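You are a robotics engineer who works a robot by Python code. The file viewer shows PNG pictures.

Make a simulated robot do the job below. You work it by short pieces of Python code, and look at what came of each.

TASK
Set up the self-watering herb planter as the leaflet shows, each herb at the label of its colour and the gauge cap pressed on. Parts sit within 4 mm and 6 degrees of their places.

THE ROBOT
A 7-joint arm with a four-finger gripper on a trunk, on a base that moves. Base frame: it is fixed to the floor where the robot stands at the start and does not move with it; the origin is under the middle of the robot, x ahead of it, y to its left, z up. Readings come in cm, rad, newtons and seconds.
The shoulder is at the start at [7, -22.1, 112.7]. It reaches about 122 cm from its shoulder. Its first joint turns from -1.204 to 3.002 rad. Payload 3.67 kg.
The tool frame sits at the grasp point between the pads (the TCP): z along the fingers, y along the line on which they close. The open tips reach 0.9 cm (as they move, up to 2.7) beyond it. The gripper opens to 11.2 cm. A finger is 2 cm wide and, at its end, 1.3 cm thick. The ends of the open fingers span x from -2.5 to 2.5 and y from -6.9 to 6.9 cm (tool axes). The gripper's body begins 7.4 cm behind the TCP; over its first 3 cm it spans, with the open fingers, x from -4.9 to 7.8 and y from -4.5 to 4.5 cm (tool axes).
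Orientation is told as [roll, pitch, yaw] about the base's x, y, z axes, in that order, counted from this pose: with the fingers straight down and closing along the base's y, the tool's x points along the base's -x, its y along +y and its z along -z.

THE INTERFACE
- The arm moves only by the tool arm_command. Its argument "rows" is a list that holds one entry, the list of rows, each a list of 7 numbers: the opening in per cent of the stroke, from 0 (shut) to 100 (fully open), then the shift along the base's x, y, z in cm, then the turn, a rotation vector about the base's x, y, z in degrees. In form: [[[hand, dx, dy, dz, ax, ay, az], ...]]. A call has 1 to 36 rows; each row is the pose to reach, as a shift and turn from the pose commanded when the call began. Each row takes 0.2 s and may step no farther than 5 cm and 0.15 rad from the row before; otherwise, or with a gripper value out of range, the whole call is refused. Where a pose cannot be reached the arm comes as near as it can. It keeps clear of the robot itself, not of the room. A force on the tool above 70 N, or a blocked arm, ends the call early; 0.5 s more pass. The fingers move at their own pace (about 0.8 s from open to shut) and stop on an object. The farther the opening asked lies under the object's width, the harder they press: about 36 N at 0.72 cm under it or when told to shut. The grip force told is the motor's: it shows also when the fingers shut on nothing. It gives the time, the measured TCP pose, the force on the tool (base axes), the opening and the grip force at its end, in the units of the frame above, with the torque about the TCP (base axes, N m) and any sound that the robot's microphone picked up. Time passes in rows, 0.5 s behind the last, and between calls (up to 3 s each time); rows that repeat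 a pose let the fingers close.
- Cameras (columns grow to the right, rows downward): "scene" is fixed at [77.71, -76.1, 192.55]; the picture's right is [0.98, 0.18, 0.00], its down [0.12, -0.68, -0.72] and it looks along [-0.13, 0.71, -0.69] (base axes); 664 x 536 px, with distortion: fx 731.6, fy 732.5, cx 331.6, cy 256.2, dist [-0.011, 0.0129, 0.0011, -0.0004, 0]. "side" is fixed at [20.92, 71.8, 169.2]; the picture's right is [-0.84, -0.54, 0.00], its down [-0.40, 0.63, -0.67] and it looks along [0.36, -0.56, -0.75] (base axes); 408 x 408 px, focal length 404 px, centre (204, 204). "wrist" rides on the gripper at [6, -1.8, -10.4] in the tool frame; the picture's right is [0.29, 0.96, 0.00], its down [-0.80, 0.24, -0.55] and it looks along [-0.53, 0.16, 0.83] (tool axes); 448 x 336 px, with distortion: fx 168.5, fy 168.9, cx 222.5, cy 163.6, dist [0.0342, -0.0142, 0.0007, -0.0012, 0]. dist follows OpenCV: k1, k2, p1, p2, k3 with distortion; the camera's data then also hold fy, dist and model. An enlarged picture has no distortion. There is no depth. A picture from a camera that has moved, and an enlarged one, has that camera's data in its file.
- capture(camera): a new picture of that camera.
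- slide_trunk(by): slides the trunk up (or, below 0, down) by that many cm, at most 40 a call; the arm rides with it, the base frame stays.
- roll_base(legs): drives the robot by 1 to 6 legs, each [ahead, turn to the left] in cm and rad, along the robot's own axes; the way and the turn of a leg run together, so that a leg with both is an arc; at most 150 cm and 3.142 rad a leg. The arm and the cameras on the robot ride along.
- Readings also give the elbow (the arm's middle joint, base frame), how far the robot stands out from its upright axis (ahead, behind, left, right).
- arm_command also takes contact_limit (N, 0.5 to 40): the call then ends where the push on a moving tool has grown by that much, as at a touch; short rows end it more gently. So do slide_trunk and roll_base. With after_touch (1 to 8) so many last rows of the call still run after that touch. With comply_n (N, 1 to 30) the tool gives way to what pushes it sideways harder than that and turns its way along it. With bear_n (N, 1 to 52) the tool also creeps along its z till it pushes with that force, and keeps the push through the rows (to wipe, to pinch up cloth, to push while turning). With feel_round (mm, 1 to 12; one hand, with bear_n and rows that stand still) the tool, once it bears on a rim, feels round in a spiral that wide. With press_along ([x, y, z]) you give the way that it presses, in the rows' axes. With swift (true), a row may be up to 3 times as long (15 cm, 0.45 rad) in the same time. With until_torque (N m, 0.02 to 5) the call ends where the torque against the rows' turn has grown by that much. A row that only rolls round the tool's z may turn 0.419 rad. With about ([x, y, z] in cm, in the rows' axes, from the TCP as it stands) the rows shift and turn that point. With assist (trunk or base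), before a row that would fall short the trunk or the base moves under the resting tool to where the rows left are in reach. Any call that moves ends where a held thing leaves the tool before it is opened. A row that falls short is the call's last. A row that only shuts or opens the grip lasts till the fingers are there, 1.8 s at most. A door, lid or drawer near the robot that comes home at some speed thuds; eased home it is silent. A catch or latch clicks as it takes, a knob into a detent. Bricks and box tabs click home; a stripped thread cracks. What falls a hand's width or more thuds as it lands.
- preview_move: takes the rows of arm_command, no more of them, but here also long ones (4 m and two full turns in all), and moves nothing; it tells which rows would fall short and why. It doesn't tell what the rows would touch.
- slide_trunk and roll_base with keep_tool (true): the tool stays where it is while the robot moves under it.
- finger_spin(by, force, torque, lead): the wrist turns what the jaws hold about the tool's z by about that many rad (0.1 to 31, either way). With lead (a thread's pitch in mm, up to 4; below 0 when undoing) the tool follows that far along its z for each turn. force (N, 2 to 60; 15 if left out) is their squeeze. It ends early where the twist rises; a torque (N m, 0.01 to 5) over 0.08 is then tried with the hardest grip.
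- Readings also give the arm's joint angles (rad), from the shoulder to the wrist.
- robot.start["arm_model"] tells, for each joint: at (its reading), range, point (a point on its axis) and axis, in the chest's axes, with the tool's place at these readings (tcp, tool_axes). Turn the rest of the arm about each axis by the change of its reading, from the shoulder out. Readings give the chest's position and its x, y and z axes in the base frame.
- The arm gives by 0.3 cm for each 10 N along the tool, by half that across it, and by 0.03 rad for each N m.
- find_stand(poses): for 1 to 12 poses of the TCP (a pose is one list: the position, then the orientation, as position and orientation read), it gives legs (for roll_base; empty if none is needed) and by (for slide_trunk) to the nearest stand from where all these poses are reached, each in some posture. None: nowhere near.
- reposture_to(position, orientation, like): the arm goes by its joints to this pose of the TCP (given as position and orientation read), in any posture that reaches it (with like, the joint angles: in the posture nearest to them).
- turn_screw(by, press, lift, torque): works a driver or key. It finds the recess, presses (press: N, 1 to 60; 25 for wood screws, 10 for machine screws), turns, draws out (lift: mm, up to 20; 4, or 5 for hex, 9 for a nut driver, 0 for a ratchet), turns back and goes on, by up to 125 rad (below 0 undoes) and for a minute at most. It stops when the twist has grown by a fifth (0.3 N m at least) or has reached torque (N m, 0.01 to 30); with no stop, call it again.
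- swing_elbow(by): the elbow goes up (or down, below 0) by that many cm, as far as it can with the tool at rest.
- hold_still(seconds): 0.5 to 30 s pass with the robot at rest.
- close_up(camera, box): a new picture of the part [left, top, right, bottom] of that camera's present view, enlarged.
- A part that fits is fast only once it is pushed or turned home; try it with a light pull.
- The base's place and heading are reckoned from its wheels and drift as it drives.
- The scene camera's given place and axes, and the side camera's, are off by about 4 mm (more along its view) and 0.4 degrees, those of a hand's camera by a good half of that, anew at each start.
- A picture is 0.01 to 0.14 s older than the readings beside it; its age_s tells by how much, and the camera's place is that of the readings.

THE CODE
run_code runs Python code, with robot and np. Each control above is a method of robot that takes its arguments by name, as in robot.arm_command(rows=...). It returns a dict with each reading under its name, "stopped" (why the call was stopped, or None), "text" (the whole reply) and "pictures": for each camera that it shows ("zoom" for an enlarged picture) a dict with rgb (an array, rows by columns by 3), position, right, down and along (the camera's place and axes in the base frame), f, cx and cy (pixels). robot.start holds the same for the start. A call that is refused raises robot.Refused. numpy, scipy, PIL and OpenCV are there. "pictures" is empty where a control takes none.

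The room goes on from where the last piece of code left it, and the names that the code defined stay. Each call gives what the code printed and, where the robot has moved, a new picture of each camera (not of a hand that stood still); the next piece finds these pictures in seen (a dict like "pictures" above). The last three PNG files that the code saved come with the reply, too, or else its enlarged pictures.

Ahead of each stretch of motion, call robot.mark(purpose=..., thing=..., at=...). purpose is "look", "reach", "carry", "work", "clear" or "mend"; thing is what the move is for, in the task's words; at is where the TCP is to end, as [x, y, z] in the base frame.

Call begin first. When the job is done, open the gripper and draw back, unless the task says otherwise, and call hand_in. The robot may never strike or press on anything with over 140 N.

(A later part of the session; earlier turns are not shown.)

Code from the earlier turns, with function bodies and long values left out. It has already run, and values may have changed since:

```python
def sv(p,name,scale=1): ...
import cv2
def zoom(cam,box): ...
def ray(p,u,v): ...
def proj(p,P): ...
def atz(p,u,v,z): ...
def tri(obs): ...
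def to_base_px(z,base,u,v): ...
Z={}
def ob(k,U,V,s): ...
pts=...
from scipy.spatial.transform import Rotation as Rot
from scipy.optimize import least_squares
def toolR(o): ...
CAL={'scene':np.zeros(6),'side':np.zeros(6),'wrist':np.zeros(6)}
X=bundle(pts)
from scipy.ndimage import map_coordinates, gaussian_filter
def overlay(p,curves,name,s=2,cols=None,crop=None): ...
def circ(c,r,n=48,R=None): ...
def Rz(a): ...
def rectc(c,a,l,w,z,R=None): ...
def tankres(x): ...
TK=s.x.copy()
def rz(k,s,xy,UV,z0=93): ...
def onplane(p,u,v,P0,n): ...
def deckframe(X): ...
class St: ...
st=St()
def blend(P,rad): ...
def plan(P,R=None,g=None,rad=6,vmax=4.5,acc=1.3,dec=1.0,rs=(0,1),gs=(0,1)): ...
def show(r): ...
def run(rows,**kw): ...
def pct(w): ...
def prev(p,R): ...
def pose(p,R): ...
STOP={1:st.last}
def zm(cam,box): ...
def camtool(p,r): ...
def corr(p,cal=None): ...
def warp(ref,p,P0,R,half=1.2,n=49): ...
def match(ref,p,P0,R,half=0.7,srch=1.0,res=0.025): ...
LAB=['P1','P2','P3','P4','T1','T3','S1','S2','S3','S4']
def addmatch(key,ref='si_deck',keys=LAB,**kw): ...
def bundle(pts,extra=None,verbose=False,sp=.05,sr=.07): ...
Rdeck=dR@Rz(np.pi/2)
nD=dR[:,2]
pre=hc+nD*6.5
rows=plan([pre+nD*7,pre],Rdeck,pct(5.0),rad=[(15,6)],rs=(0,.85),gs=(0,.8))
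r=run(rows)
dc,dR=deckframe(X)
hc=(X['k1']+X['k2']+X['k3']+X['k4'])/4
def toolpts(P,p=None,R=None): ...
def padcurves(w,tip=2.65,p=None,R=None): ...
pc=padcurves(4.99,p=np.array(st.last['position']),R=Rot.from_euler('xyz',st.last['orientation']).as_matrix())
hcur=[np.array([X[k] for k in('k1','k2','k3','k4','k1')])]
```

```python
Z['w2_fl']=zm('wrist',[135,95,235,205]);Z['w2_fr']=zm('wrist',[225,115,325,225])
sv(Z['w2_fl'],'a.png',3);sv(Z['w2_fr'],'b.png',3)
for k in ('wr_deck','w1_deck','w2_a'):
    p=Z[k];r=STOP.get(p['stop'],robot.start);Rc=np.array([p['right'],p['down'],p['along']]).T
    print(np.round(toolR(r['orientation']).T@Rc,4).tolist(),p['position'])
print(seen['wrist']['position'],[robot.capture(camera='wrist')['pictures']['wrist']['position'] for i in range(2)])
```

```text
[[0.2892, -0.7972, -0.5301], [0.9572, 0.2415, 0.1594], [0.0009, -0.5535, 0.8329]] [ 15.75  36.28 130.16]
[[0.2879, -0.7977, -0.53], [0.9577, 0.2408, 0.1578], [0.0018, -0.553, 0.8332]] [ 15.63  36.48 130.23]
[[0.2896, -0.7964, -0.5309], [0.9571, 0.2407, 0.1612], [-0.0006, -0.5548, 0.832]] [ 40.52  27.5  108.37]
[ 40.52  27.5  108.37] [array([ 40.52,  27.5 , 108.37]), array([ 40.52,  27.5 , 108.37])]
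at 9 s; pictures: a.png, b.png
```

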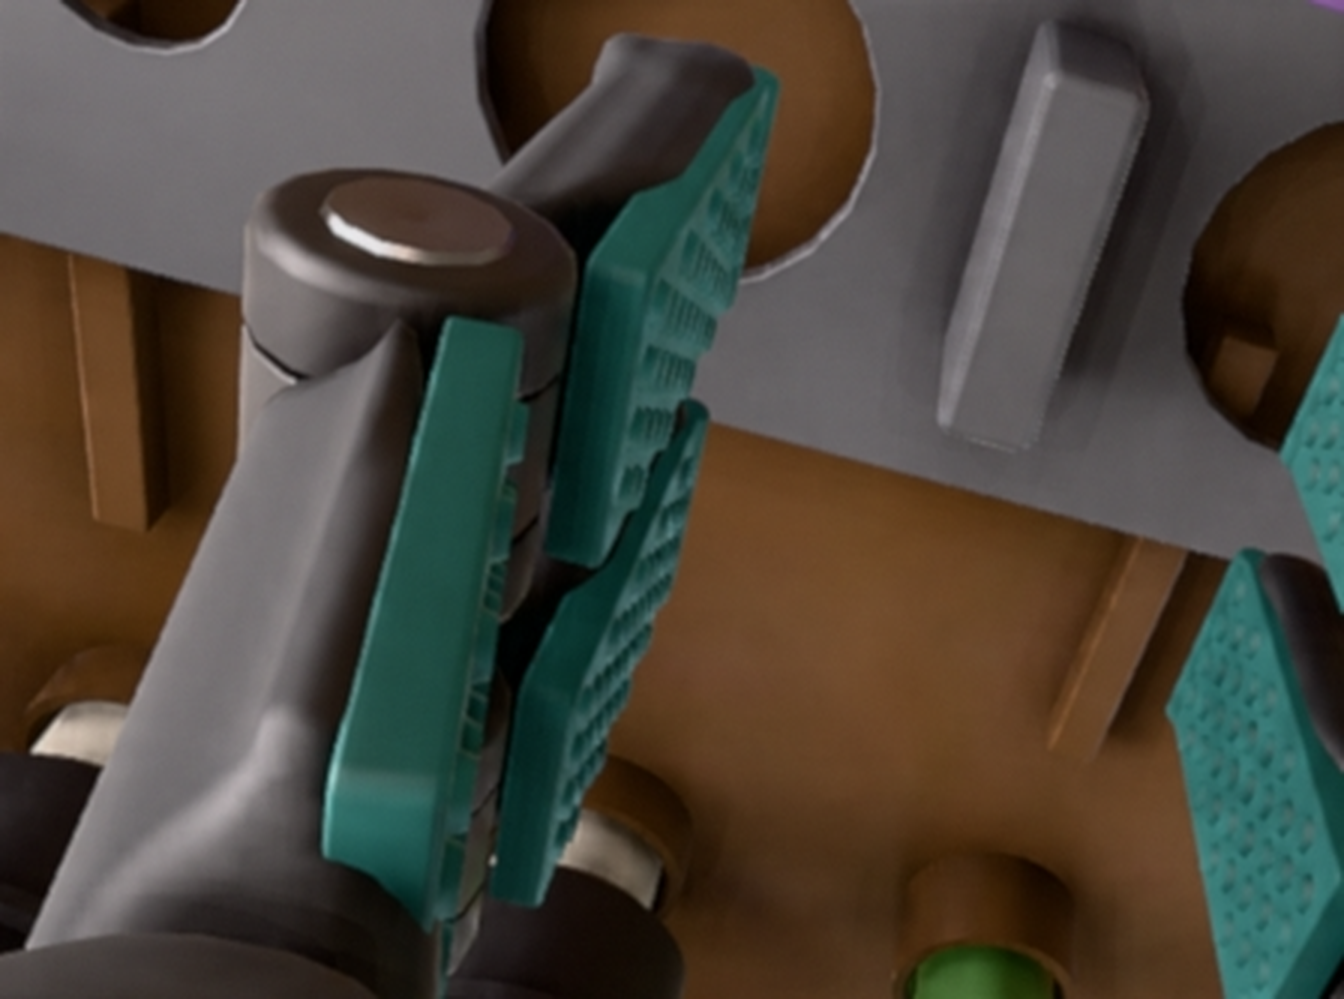

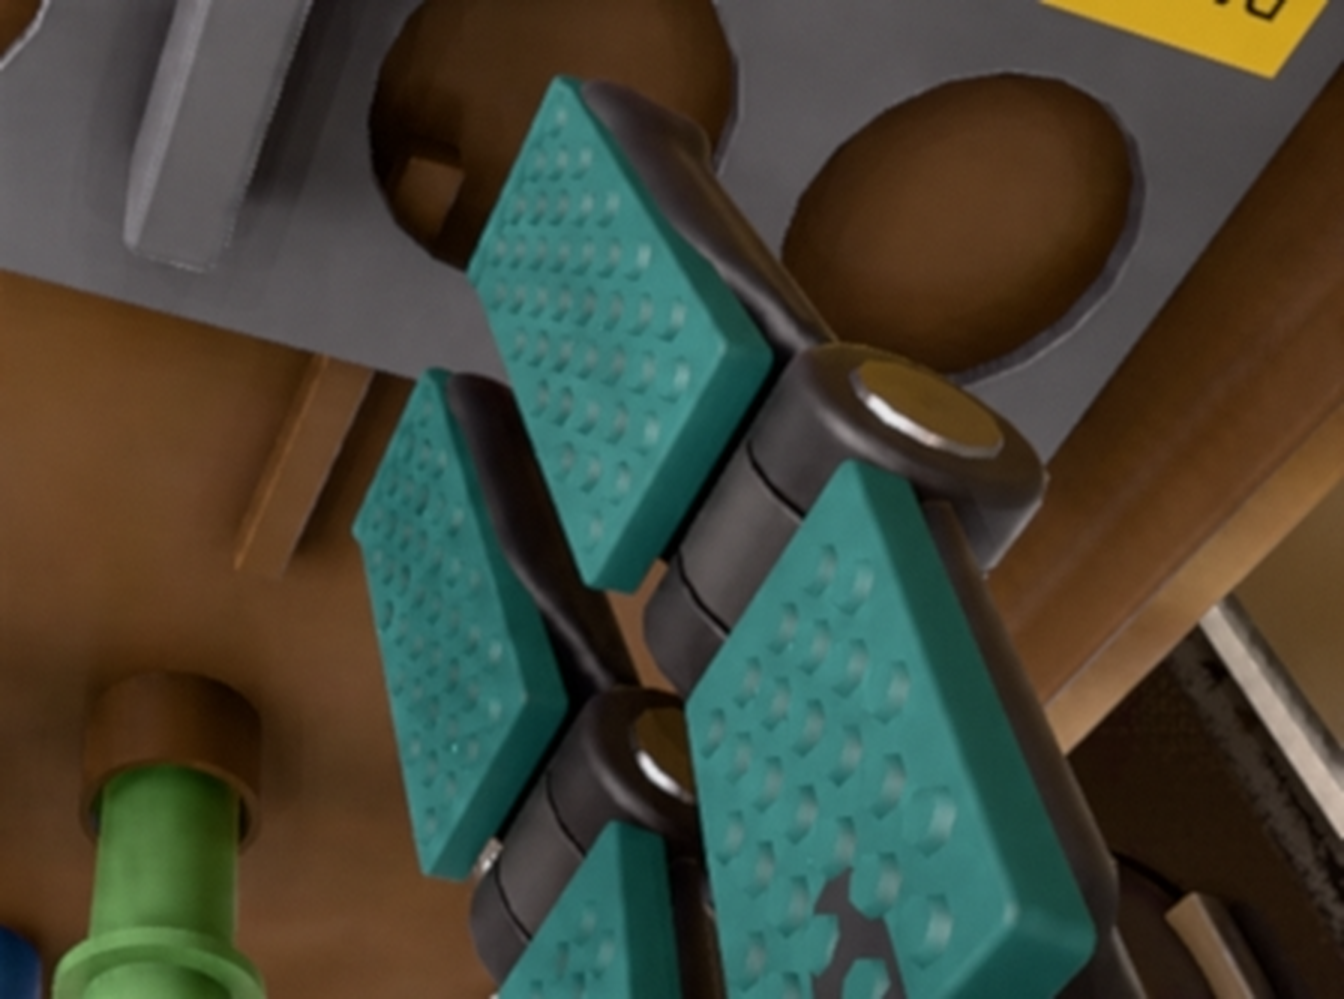

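```python
# (pic,U,V,scale,side,xindex,tip?)  xindex: 0:+outer 1:+inner 2:-inner 3:-outer
PO=[('w2_fr',557,75,3,1,0,1),('w2_fr',467,272,3,1,1,1),('w2_fr',428,369,3,1,2,1),('w2_fr',351,531,3,1,3,1),
('w2_fr',725,345,3,1,0,0),('w2_fr',589,587,3,1,1,0),('w2_fr',527,700,3,1,2,0),('w2_fr',424,874,3,1,3,0),
('w2_fl',779,77,3,-1,0,1),('w2_fl',735,300,3,-1,1,1),('w2_fl',709,407,3,-1,2,1),
('w2_fl',642,276,3,-1,0,0),('w2_fl',601,566,3,-1,1,0),('w2_fl',572,695,3,-1,2,0),('w2_fl',541,905,3,-1,3,0),
('wr_grip',917,423,3,1,0,1),('wr_grip',872,487,3,1,1,1),('wr_grip',853,518,3,1,2,1),('wr_grip',820,567,3,1,3,1),
('wr_grip',1033,545,3,1,0,0),('wr_grip',968,622,3,1,1,0),('wr_grip',928,650,3,1,2,0),('wr_grip',880,712,3,1,3,0),
('wr_grip',426,279,3,-1,0,1),('wr_grip',422,365,3,-1,1,1),('wr_grip',420,407,3,-1,2,1),('wr_grip',288,346,3,-1,0,0)]
Rm=np.array([[0.2889,-0.7971,-0.5303],[0.9573,0.2410,0.1595],[0.0007,-0.5538,0.8327]]);U_,_,Vt=np.linalg.svd(Rm);Rm=U_@Vt
def padres(x):
    t=x[:3];R=Rm@Rot.from_rotvec(x[3:6]).as_matrix();tip5,Lp,xo,xi,b,tip11=x[6:];r=[]
    for k,U,V,s,sd,ix,tp in PO:
        w_,tip=(11.19,tip11) if k=='wr_grip' else (4.99,tip5)
        P=np.array([[xo,xi,-xi,-xo][ix],sd*(w_/2+b),tip-(0 if tp else Lp)])
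        q=dict(Z[k]);q['position']=t;q['right'],q['down'],q['along']=R.T
        r+=list((proj(q,P)[0]-[U/s,V/s])/(0.5 if k=='wr_grip' else 1.0))
    r+=list((x[3:6]-CAL['wrist'][3:])/np.radians(.15))+[(tip11-.9)/.05,(xo-2.5)/.05]+list((t-[6,-1.8,-10.4])/.3)
    return r
s=least_squares(padres,[6,-1.8,-10.4,0,0,0,2.65,4.4,2.5,.5,.05,.9]);print(s.x[:3],np.degrees(s.x[3:6]),s.x[6:]);print(np.array(s.fun))
camT=s.x[:3].copy();camR=Rm@Rot.from_rotvec(s.x[3:6]).as_matrix()
def handpose(p):
    q=corr(p);Rc=np.array([q['right'],q['down'],q['along']]).T;Rt=Rc@camR.T
    return q['position']-Rt@camT,Rt@np.diag([-1,1,-1.])
for k in ('wr_deck','w1_deck','w2_a'):
    P,R=handpose(Z[k]);r=STOP.get(Z[k]['stop'],robot.start);print(P,Rot.from_matrix(R).as_euler('xyz',degrees=True),r['position'],np.degrees(r['orientation']))
print(st.p,Rot.from_matrix(st.R).as_euler('xyz',degrees=True))
```

```text
[  5.96  -1.69 -10.23] [0.71 0.06 0.05] [2.6  4.63 2.48 0.53 0.18 0.9 ]
[ 2.74  1.42  3.71  0.78  2.63 -0.02  4.9  -1.62 -2.19 -1.01 -1.73 -0.92
 -1.92 -1.06 -0.99  1.07 -3.7  -0.97 -4.48 -1.51 -3.25 -1.64  5.4   0.8
  1.23  0.68  2.72  1.92  0.11  1.99 -1.52 -1.31  1.39 -1.25  1.02 -1.36
  1.52 -0.12 -1.28 -0.33 -4.51 -0.23  0.86  4.62 -0.82  0.49 -0.44 -2.05
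 -0.35 -1.37 -0.23 -1.99 -1.07  1.45  4.56 -0.17  0.52 -0.1  -0.32 -0.14
  0.35  0.57]
[ 21.63  38.35 119.97] [ 0.22 -0.69  0.34] [21.64, 38.26, 119.93] [ 0.06 -0.06  0.  ]
[ 21.8   38.26 120.  ] [ 0.17 -0.52 -0.17] [21.61, 38.25, 119.95] [ 0.06  0.11 -0.17]
[44.89 33.36 98.74] [-0.39 -6.03 39.97] [44.69, 33.52, 98.62] [-0.63 -5.33 39.82]
[44.63 33.42 98.84] [-0.58 -5.36 39.89]
at 9 s; pictures: none, as the robot has not moved
```

```python
camR=Rm@Rot.from_rotvec(CAL['wrist'][3:]).as_matrix();camT=np.array([5.97,-1.72,-10.27])
P,R=handpose(Z['w2_a']);print(P,Rot.from_matrix(R).as_euler('xyz',degrees=True))
off=P-st.p;print('vision-cmd',off)
Rdeck=dR@Rz(np.pi/2);nD=dR[:,2]
tgt=hc+nD*0.65-off
rows=plan([tgt],Rdeck,pct(2.6),vmax=2.5,dec=.7)
rows+=[[pct(0.4)]+rows[-1][1:]]*3
robot.mark(purpose='reach',thing='planter deck',at=[float(x) for x in tgt])
r=run(rows);st.n+=1;STOP[st.n]=r
Z['w3_a']=zm('wrist',[20,0,240,165]);Z['w3_b']=zm('wrist',[200,10,420,175])
sv(Z['w3_a'],'a.png',2);sv(Z['w3_b'],'b.png',2)
```

```text
[44.83 33.29 98.62] [-0.56 -5.37 39.89]
vision-cmd [ 0.2  -0.13 -0.22]
t 11.1 pos [44.89, 33.8, 93.39] cmd [44.76 33.94 93.41] ori [-0.4  -5.27 39.88] F [1.0, -0.5, 0.4] T [0.05, 0.01, -0.02] w 1.19 gf 28.5 stop None
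   mean force: [0.07, 0.42, 0.29] | joint angles: [2.061, 0.504, 1.11, 2.196, 1.717, 1.169, -1.606] | elbow: [66.18, -5.4, 133.41] | joints allow a turn about the tool's z of: [5.411, -1.396] | chest position: [-0.01, -0.08, 112.68]
at 11 s; pictures: scene, wrist, side, a.png, b.png
```

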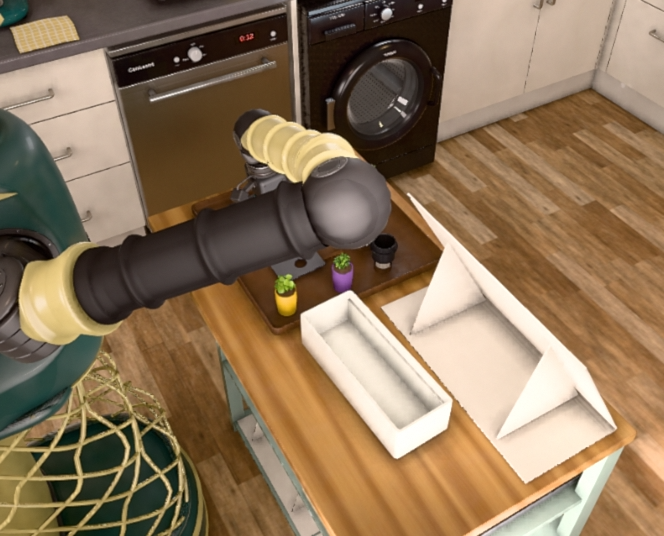

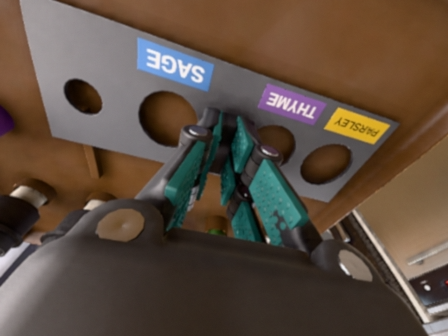

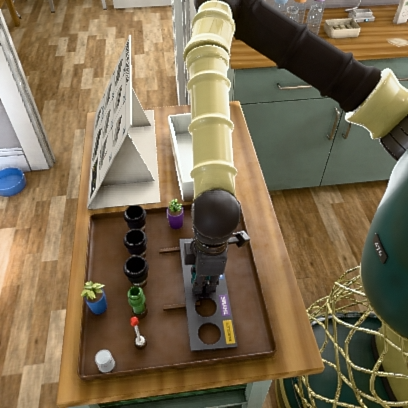

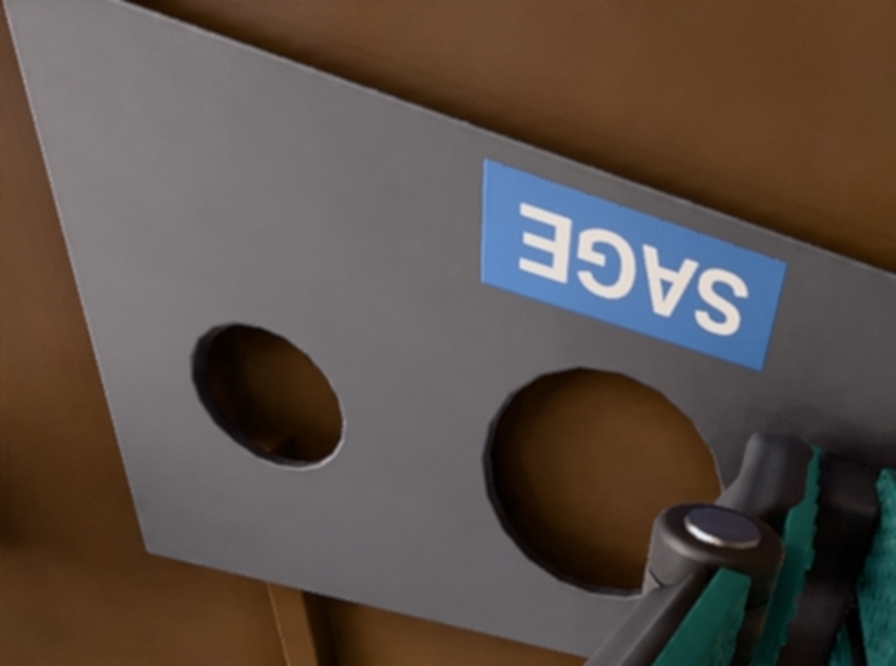

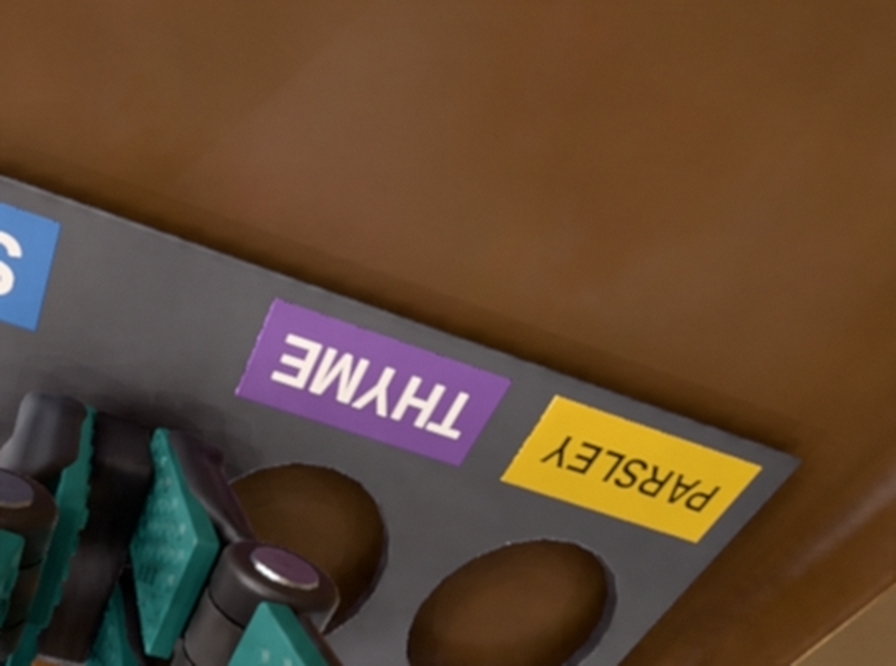

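```python
dc0,dR0=dc.copy(),dR.copy()
DL={k:dR.T@(X[k]-dc) for k in X if k[0] in 'dPTShk'}
def match2(ref,Pr,Rr,p,P0,R,half=0.6,srch=0.8,res=0.025):
    n=int(round(half/res));m=int(round((half+srch)/res))
    T=warp(ref,None,Pr,Rr,n*res,2*n+1);I=warp(p,None,P0,R,m*res,2*m+1)
    f=lambda A:cv2.GaussianBlur(A,(0,0),2)
    c=cv2.matchTemplate(f(I),f(T),cv2.TM_CCOEFF_NORMED);j,i=np.unravel_index(c.argmax(),c.shape)
    if min(i,j)==0 or max(i,j)==c.shape[0]-1: return None,0,None
    di=.5*(c[j,i-1]-c[j,i+1])/(c[j,i-1]-2*c[j,i]+c[j,i+1]);dj=.5*(c[j-1,i]-c[j+1,i])/(c[j-1,i]-2*c[j,i]+c[j+1,i])
    d=(np.array([i+di,j+dj])-(m-n))*res
    return proj(corr(p),P0+R[:,:2]@d)[0],c.max(),d
def fitdeck(keys,c,R,thr=.9,prior=(1,3),ref='si_deck'):
    for it in range(2):
        O=[]
        for key in keys:
            h,w_=Z[key]['rgb'].shape[:2]
            for k in LAB:
                P=c+R@DL[k];uv=proj(corr(Z[key]),P)[0]
                if not(12<uv[0]<w_-12 and 12<uv[1]<h-12): continue
                m=match2(Z[ref],dc0+dR0@DL[k],dR0,Z[key],P,R,half=.35)
                if m[1]>thr: O.append((key,k,m[0]))
        def f(x):
            Rn=Rot.from_rotvec(x[3:]).as_matrix()@R
            return np.concatenate([proj(corr(Z[key]),c+x[:3]+Rn@DL[k])[0]-uv for key,k,uv in O]+[x[:3]/prior[0],x[3:]/np.radians(prior[1])])
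        s=least_squares(f,np.zeros(6),loss='soft_l1');c=c+s.x[:3];R=Rot.from_rotvec(s.x[3:]).as_matrix()@R
    print(len(O),'rms',np.sqrt(np.mean(s.fun**2)),c,Rot.from_matrix(R).as_euler('xyz',degrees=True));return c,R
c3,R3=fitdeck(['w3_a','w3_b'],dc,dR);print(dc,Rot.from_matrix(dR).as_euler('xyz',degrees=True))
P,R=handpose(Z['w3_a']);print('hand',P,Rot.from_matrix(R).as_euler('xyz',degrees=True),'off',P-st.p)
dinH=(R.T@(c3-P),R.T@R3);print(dinH[0],Rot.from_matrix(dinH[1]).as_euler('xyz',degrees=True))
s=least_squares(tankres,TK);TK=s.x;print(TK,np.degrees(TK[2]))
Rh=Rz(TK[2])@dinH[1].T
pT=np.array([TK[0],TK[1],TK[6]+1.8])-Rh@dinH[0]-(P-st.p);print(pT,Rot.from_matrix(Rh).as_euler('xyz',degrees=True))
rows=plan([[st.p[0],st.p[1],107],[pT[0],pT[1],107],pT],Rh,None,rad=[(7,7),(6,4)],rs=(.08,.7),vmax=4,acc=1.0,dec=.7)
print(len(rows),robot.preview_move(rows=[rows])['text']);print(np.array(rows)[:,1:4]+st.p)
```

```text
12 rms 0.21252283326903676 [44.76 33.71 90.04] [  4.71  -0.52 -50.17]
[44.73 33.62 89.99] [  5.37  -0.53 -50.16]
hand [45.   33.95 93.3 ] [-0.51 -5.22 39.9 ] off [ 0.24  0.01 -0.1 ]
[-0.63  0.   -3.22] [ -0.52  -0.02 -90.03]
[69.97  0.21 -0.81 28.98 10.83  0.57 96.44 88.99] -46.368076950767666
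[ 70.17   0.61 101.58] [ 0.02 -0.52 43.66]
19 every row is in reach
[[ 44.76  33.94  93.94]
 [ 44.76  33.94  95.46]
 [ 44.76  33.94  97.97]
 [ 44.81  33.87 101.47]
 [ 45.73  32.67 105.08]
 [ 47.84  29.9  106.84]
 [ 50.24  26.75 107.  ]
 [ 52.65  23.59 107.  ]
 [ 55.06  20.43 107.  ]
 [ 57.47  17.26 107.  ]
 [ 59.88  14.1  107.  ]
 [ 62.29  10.94 107.  ]
 [ 64.7    7.78 107.  ]
 [ 67.01   4.75 106.98]
 [ 68.87   2.32 106.35]
 [ 69.95   0.9  104.73]
 [ 70.17   0.61 103.03]
 [ 70.17   0.61 101.96]
 [ 70.17   0.61 101.58]]
at 11 s; pictures: scene, wrist, side
```

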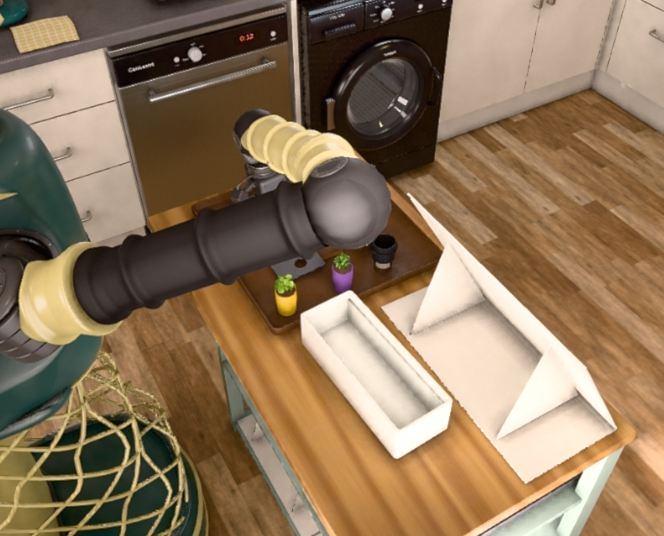

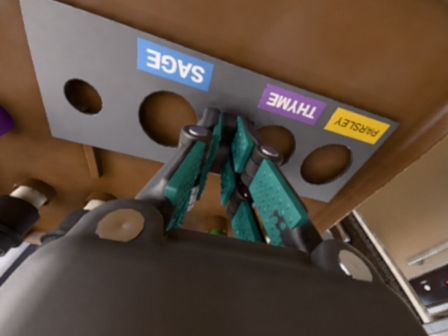

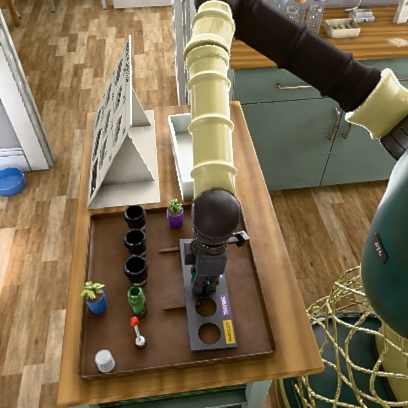

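```python
robot.mark(purpose='carry',thing='planter deck',at=[float(pT[0]),float(pT[1]),98.3])
r=run(rows);st.n+=1;STOP[st.n]=r
Z['w4_a']=zm('wrist',[10,0,230,165]);Z['w4_b']=zm('wrist',[200,10,420,175])
Z['sc4_a']=zm('scene',[285,275,405,375]);Z['sc4_b']=zm('scene',[345,355,465,455]);Z['si4']=zm('side',[150,105,250,205])
sv(Z['sc4_a'],'a.png',2);sv(Z['sc4_b'],'b.png',2);sv(Z['si4'],'c.png',3)
```

```text
t 16.0 pos [70.3, 0.6, 101.62] cmd [ 70.17   0.61 101.58] ori [ 0.11 -0.34 43.6 ] F [0.2, 0.0, -0.8] T [0.03, 0.06, 0.02] w 1.19 gf 28.0 stop None
   joint angles: [2.279, 1.356, 1.03, 2.15, 1.768, 1.618, -2.492] | elbow: [58.81, -46.13, 120.76] | joints allow a turn about the tool's z of: [5.411, -0.524] | chest position: [0.02, -0.12, 112.69]
at 16 s; pictures: scene, wrist, side, a.png, b.png, c.png
```

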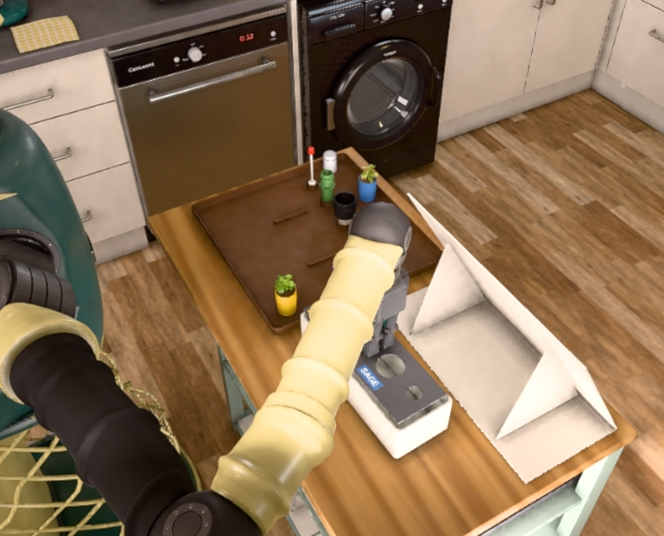

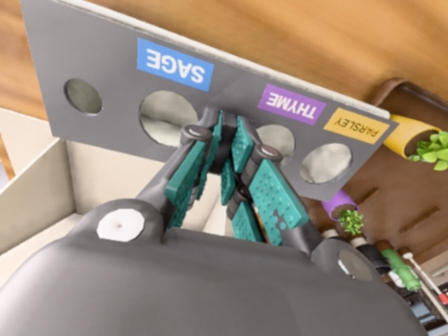

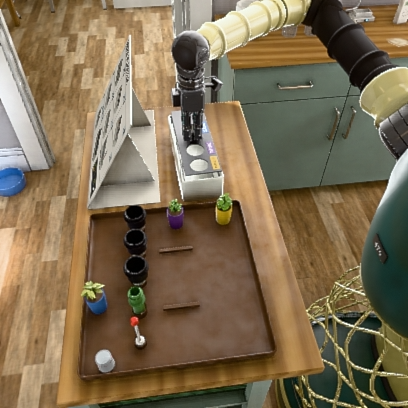

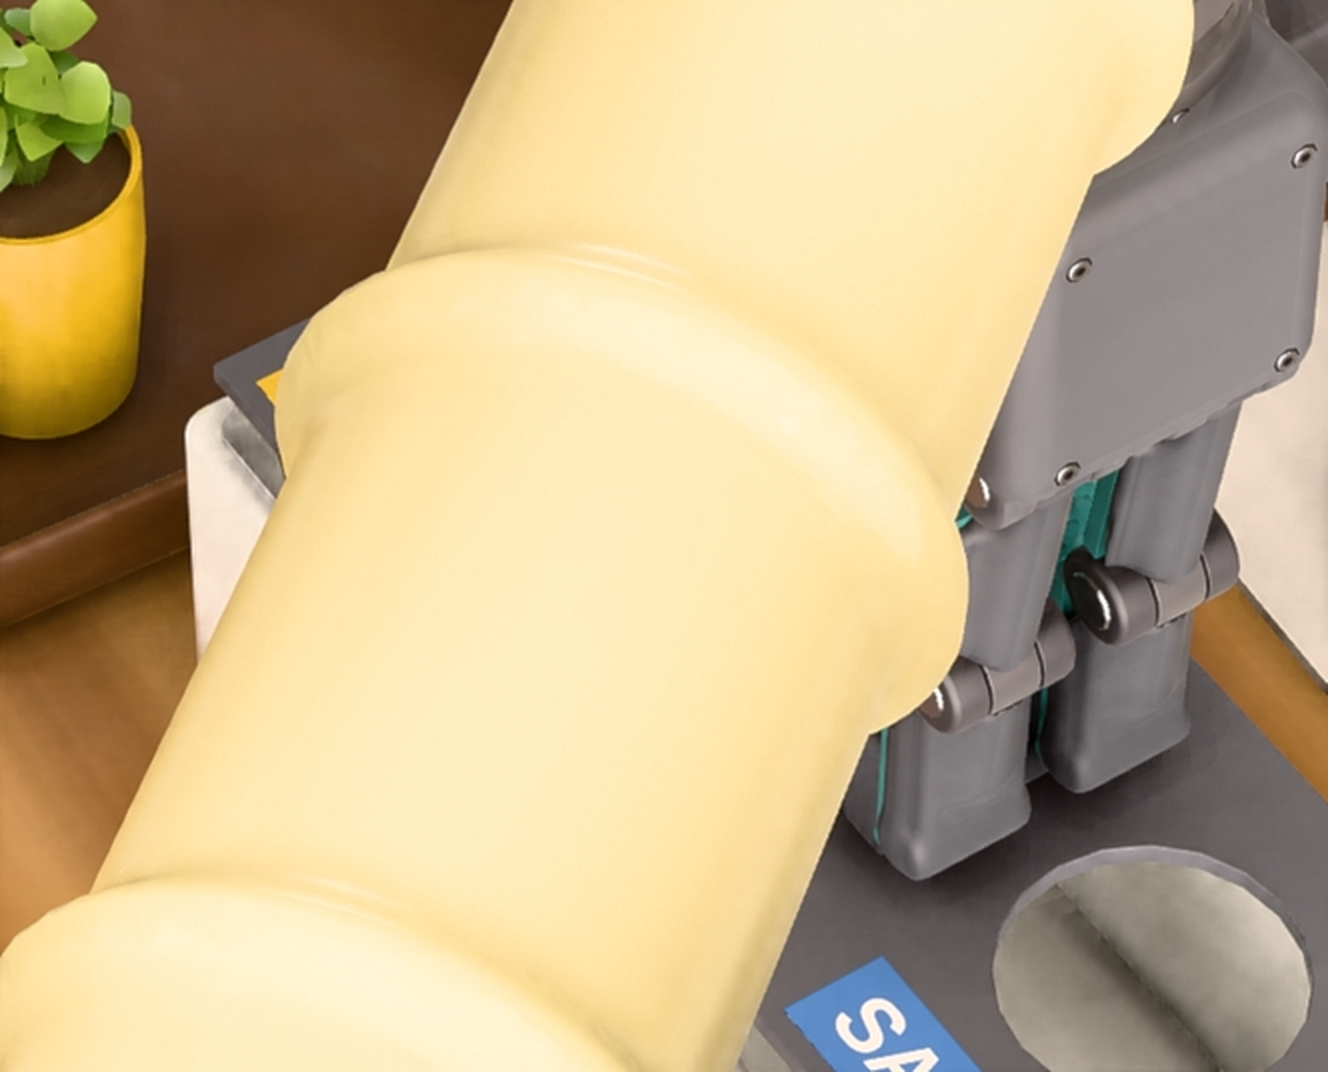

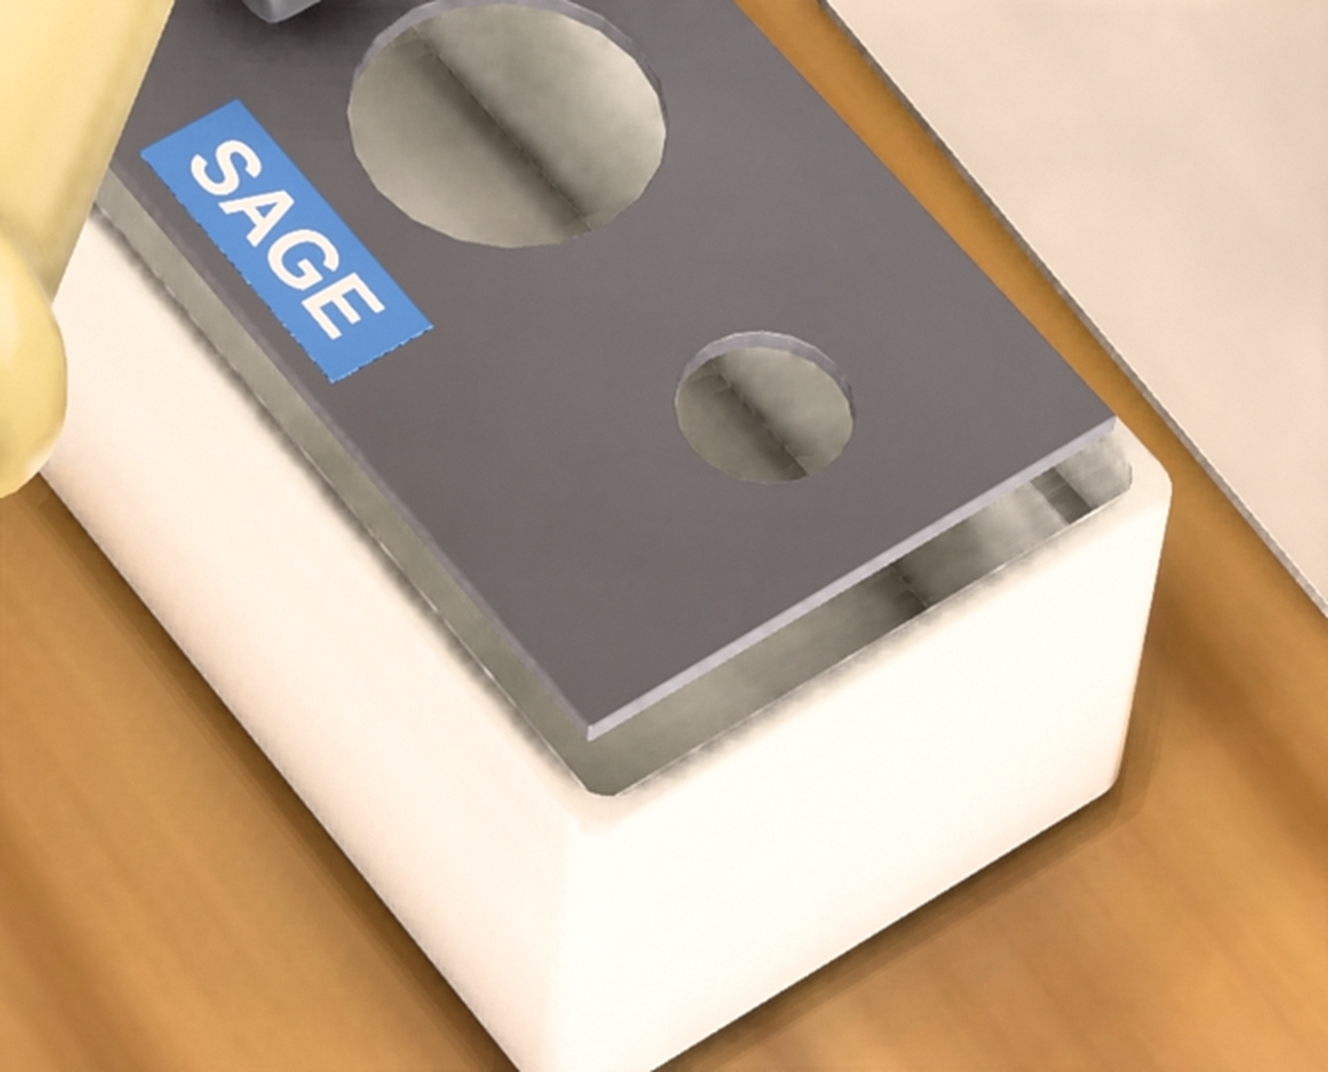

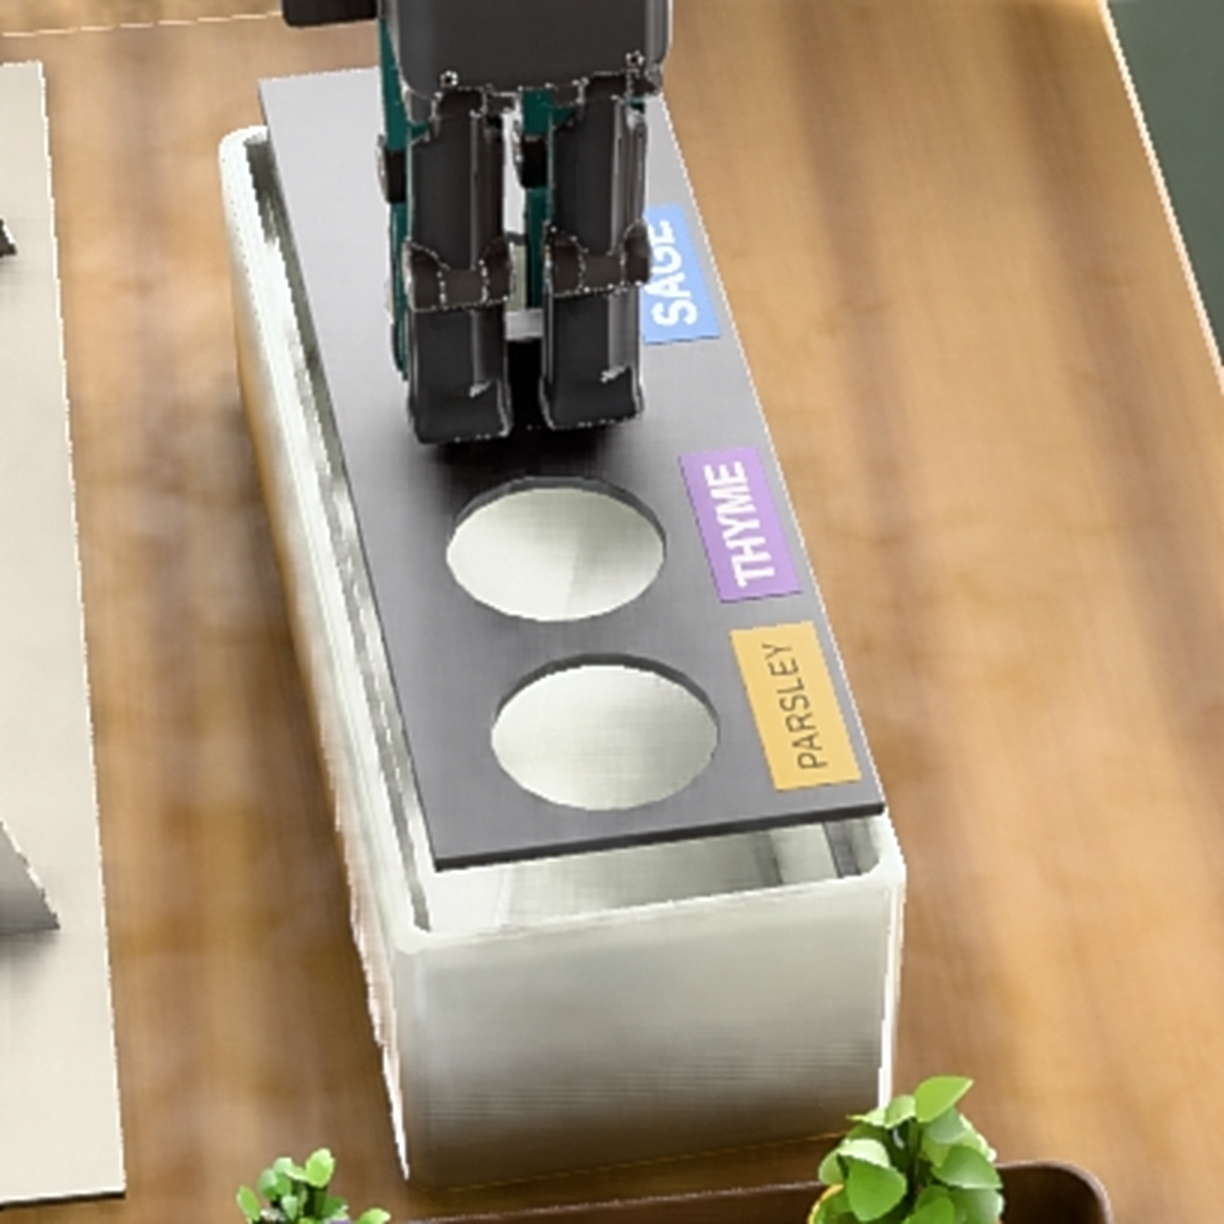

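```python
P,R=handpose(Z['w4_a']);c4=P+R@dinH[0];R4=R@dinH[1];print(c4,Rot.from_matrix(R4).as_euler('xyz',degrees=True))
fitdeck(['w4_a','w4_b'],c4,R4);c4,R4=fitdeck(['sc4_a','sc4_b','si4'],c4,R4)
man={'dA':[ob('sc4_a',213,365,2),ob('si4',884,803,3)],'dB':[ob('si4',434,858,3)],'dC':[ob('sc4_b',1115,415,2),ob('si4',258,80,3)]}
for k in LAB+['dA','dC']:
    o=list(man.get(k,[]))
    if k in LAB:
        for key in ('w4_a','w4_b','sc4_a','sc4_b','si4'):
            Pk=c4+R4@DL[k];uv=proj(corr(Z[key]),Pk)[0];h,w_=Z[key]['rgb'].shape[:2]
            if not(12<uv[0]<w_-12 and 12<uv[1]<h-12): continue
            m=match2(Z['si_deck'],dc0+dR0@DL[k],dR0,Z[key],Pk,R4,half=.35)
            if m[1]>.93: o.append((Z[key],m[0][0],m[0][1]))
    print(k,[(p['cam']) for p,u,v in o])
    if len({p['cam'] for p,u,v in o})>=2: pts['4'+k]=o;X['4'+k]=c4+R4@DL[k]
def extra(cal,P):
    r=[]
    ks=[k for k in P if k[0]=='4']
    for i in range(len(ks)):
        for j in range(i): r.append((np.linalg.norm(P[ks[i]]-P[ks[j]])-np.linalg.norm(P[ks[i][1:]]-P[ks[j][1:]]))/.08)
    r+=[(P['cup1'][2]-P['cup3'][2])/.03,(P['blue'][2]-P['yellow'][2])/.04,(P['blue'][2]-P['purple'][2])/.04]+list((P['float']-P['floatb'])[:2]/.03)
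    return r
bundle(pts,extra,sp=.08,sr=.08)
dc0,dR0=deckframe(X);DL={k:dR0.T@(X[k]-dc0) for k in X if k[0] in 'dPTShk'}
c4,R4=fitdeck(['w4_a','w4_b','sc4_a','sc4_b','si4'],c4,R4)
s=least_squares(tankres,TK);TK=s.x;print(TK,np.degrees(TK[2]))
P,R=handpose(Z['w4_a']);print('hand',P,Rot.from_matrix(R).as_euler('xyz',degrees=True),'off',P-st.p)
```

```text
[69.84  0.25 98.2 ] [ -0.17   0.16 -46.52]
12 rms 0.2697485630365271 [69.84  0.26 98.19] [ -0.1    0.14 -46.55]
10 rms 0.4545392379893326 [69.82  0.03 98.23] [ -0.26  -0.21 -46.53]
P1 ['wrist', 'scene']
P2 ['wrist', 'side']
P3 ['wrist', 'side']
P4 ['wrist']
T1 ['wrist']
T3 ['wrist']
S1 ['wrist', 'wrist']
S2 ['wrist', 'wrist', 'scene', 'scene']
S3 ['wrist', 'scene']
S4 ['wrist', 'scene', 'side']
dA ['scene', 'side']
dC ['scene', 'side']
scene [-0.08 -0.29  0.28] [-0.18 -0.35  0.16]
side [ 0.23  0.09 -0.18] [-0.07 -0.13  0.03]
wrist [0.03 0.03 0.2 ] [ 0.07  0.13 -0.08]
('s', 0) [-0.01  0.02 -0.01] [0.02 0.   0.04]
('s', 1) [0.   0.03 0.02] [-0.02  0.01  0.01]
('s', 2) [0.03 0.   0.04] [-0.01  0.02 -0.02]
('s', 4) [-0.02 -0.05 -0.04] [ 0.02 -0.   -0.04]
G [-0.1   0.17] 0.28024420056136 rms 0.38158545602811855
22 rms 0.39248178528850514 [69.81  0.19 98.13] [ -0.38  -0.09 -46.43]
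[69.97  0.35 -0.81 29.03 10.89  0.64 96.29 88.94] -46.296818618982506
hand [ 70.27   0.59 101.32] [ 0.15 -0.29 43.61] off [ 0.1  -0.01 -0.25]
at 16 s; pictures: none, as the robot has not moved
```

```python
def edgepts(p,A,B,n=12,srch=5,t0=0,t1=1,minst=8):
    q=corr(p);a_,b_=proj(q,[A,B]);d=(b_-a_)/np.linalg.norm(b_-a_);nr=np.array([-d[1],d[0]])
    if 'sm' not in p: p['sm']=gaussian_filter(p['rgb'].astype(float),(0.7,0.7,0))
    out=[];ss=np.arange(-srch-1,srch+1.01,.25);h,w_=p['rgb'].shape[:2]
    for t in np.linspace(t0,t1,n):
        c=proj(q,np.array(A)+t*(np.array(B)-A))[0]
        if not(srch+4<c[0]<w_-srch-4 and srch+4<c[1]<h-srch-4): continue
        pr=np.mean([[map_coordinates(p['sm'][...,ch],[(c+ss[:,None]*nr+o*d)[:,1]-.5,(c+ss[:,None]*nr+o*d)[:,0]-.5],order=1) for ch in range(3)] for o in (-2,-1,0,1,2)],0)
        g=np.linalg.norm(pr[:,8:]-pr[:,:-8],axis=0)/2;i=g.argmax()
        if g[i]<minst or i in(0,len(g)-1): continue
        lo=max(0,i-4);wgt=np.maximum(g[lo:i+5]-.7*g[i],0);out.append(c+nr*(ss[4:-4][lo:i+5]@wgt/wgt.sum()))
    return np.array(out).reshape(-1,2)
def raydist(p,uv,A,B):
    q=corr(p);r=[]
    for u,v in uv:
        o,d=ray(q,u,v);n=np.cross(d,np.array(B)-A);n/=np.linalg.norm(n);r.append((o-A)@n)
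    return np.array(r)
def tpt(x,u,v,z): return np.array([x[0],x[1],0])+Rz(x[2])@[u,v,z]
def tline(x,kind,s1,s2=0):
    cx,cy,a,l,w,t,zt,zb,rho,Rc=x
    if kind=='ou': return tpt(x,s1*(l/2-rho),-3.8,zt-rho),tpt(x,s1*(l/2-rho),3.8,zt-rho),rho
    if kind=='ov': return tpt(x,-12.5,s1*(w/2-rho),zt-rho),tpt(x,12.5,s1*(w/2-rho),zt-rho),rho
    if kind=='iu': return tpt(x,s1*(l/2-t+rho),-3.8,zt-rho),tpt(x,s1*(l/2-t+rho),3.8,zt-rho),rho
    if kind=='iv': return tpt(x,-12.5,s1*(w/2-t+rho),zt-rho),tpt(x,12.5,s1*(w/2-t+rho),zt-rho),rho
    if kind=='c': return tpt(x,s1*(l/2-Rc),s2*(w/2-Rc),zb+1),tpt(x,s1*(l/2-Rc),s2*(w/2-Rc),zt-1),Rc
x=np.r_[TK,0.1,0.7]
E=[('sc_tank','ou',-1,0,0,1),('sc_tank','ov',1,0,0,1),('sc4_b','iu',1,0,0,1),('sc4_b','iv',-1,0,.65,1),('sc_tank','iv',-1,0,.2,.95),('sc_tank','c',-1,-1,0,1),('sc_tank','c',1,1,0,1),('sc4_b','c',1,1,0,1),
('si_tank','ou',1,0,0,1),('si_tank','ov',-1,0,0,1),('si_tank','iv',1,0,.7,1),('si4','iu',-1,0,0,.25),('si_tank','c',-1,-1,0.3,1),('si_tank','c',1,1,0,1),('w4_a','ov',-1,0,0,1),('w4_b','ov',-1,0,0,1),('sc_p3','ou',-1,0,0,1)]
for it in range(2):
    OB=[]
    for key,kind,s1,s2,t0,t1 in E:
        A,B,rho=tline(x,kind,s1,s2);o=corr(Z[key])['position'];n=np.cross(A-o,B-A);n/=np.linalg.norm(n)
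        if kind=='c': out=tpt(x,s1*9,s2*9,0)-tpt(x,0,0,0)
        else: out=np.array([0,0,1.])
        sg=np.sign(n@out);uv=edgepts(Z[key],A+sg*rho*n,B+sg*rho*n,t0=t0,t1=t1,srch=4,n=14)
        if len(uv): OB.append((key,kind,s1,s2,uv,sg))
    def f(x,det=False):
        r=[]
        for key,kind,s1,s2,uv,sg in OB:
            A,B,rho=tline(x,kind,s1,s2);r.append(raydist(Z[key],uv,A,B)-sg*rho)
        if det: return r
        return np.concatenate(r+[[(x[8]-.1)*.2,(x[9]-.7)*.2,(x[7]-88.94)]])/.03
    s=least_squares(f,x,loss='soft_l1');x=s.x
print(x,np.degrees(x[2]),'inner',x[3]-2*x[5],x[4]-2*x[5])
for o,r in zip(OB,f(x,True)): print(o[:4],len(r),round(np.median(r),3),round(np.std(r),3),round(r[-1]-r[0],2))
TK2=x.copy()
cur=[rectc(x,x[2],x[3],x[4],x[6]),rectc(x,x[2],x[3]-2*x[5],x[4]-2*x[5],x[6]),rectc(c4,0,27.5,9.5,c4[2],R4)]
cols=[(255,0,0),(255,0,0),(0,255,0)]
overlay(Z['sc4_b'],cur,'a.png',2,cols);overlay(Z['si4'],cur,'b.png',3,cols);overlay(Z['w4_b'],cur,'c.png',3,cols)
```

```text
[70.02  0.36 -0.81 29.09 11.06  0.73 96.27 88.94  0.18  0.96] -46.41329028583889 inner 27.629035692840265 9.604233558531003
('sc_tank', 'ou', -1, 0) 14 0.011 0.005 -0.01
('sc_tank', 'ov', 1, 0) 14 -0.023 0.013 -0.03
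('sc4_b', 'iu', 1, 0) 12 -0.038 0.029 -0.02
('sc4_b', 'iv', -1, 0) 5 0.042 0.026 -0.07
('sc_tank', 'iv', -1, 0) 12 0.032 0.021 -0.05
('sc_tank', 'c', -1, -1) 14 -0.01 0.012 -0.04
('sc_tank', 'c', 1, 1) 14 0.001 0.008 0.03
('sc4_b', 'c', 1, 1) 14 -0.003 0.004 0.01
('si_tank', 'ou', 1, 0) 14 0.052 0.007 -0.02
('si_tank', 'ov', -1, 0) 14 -0.017 0.005 -0.01
('si_tank', 'iv', 1, 0) 14 0.229 0.131 -0.32
('si4', 'iu', -1, 0) 14 -0.031 0.003 -0.01
('si_tank', 'c', -1, -1) 14 -0.009 0.038 0.12
('si_tank', 'c', 1, 1) 8 -0.011 0.097 0.02
('w4_a', 'ov', -1, 0) 5 -0.015 0.019 -0.05
('w4_b', 'ov', -1, 0) 9 0.009 0.017 -0.03
('sc_p3', 'ou', -1, 0) 14 0.012 0.005 -0.02
at 16 s; pictures: a.png, b.png, c.png
```

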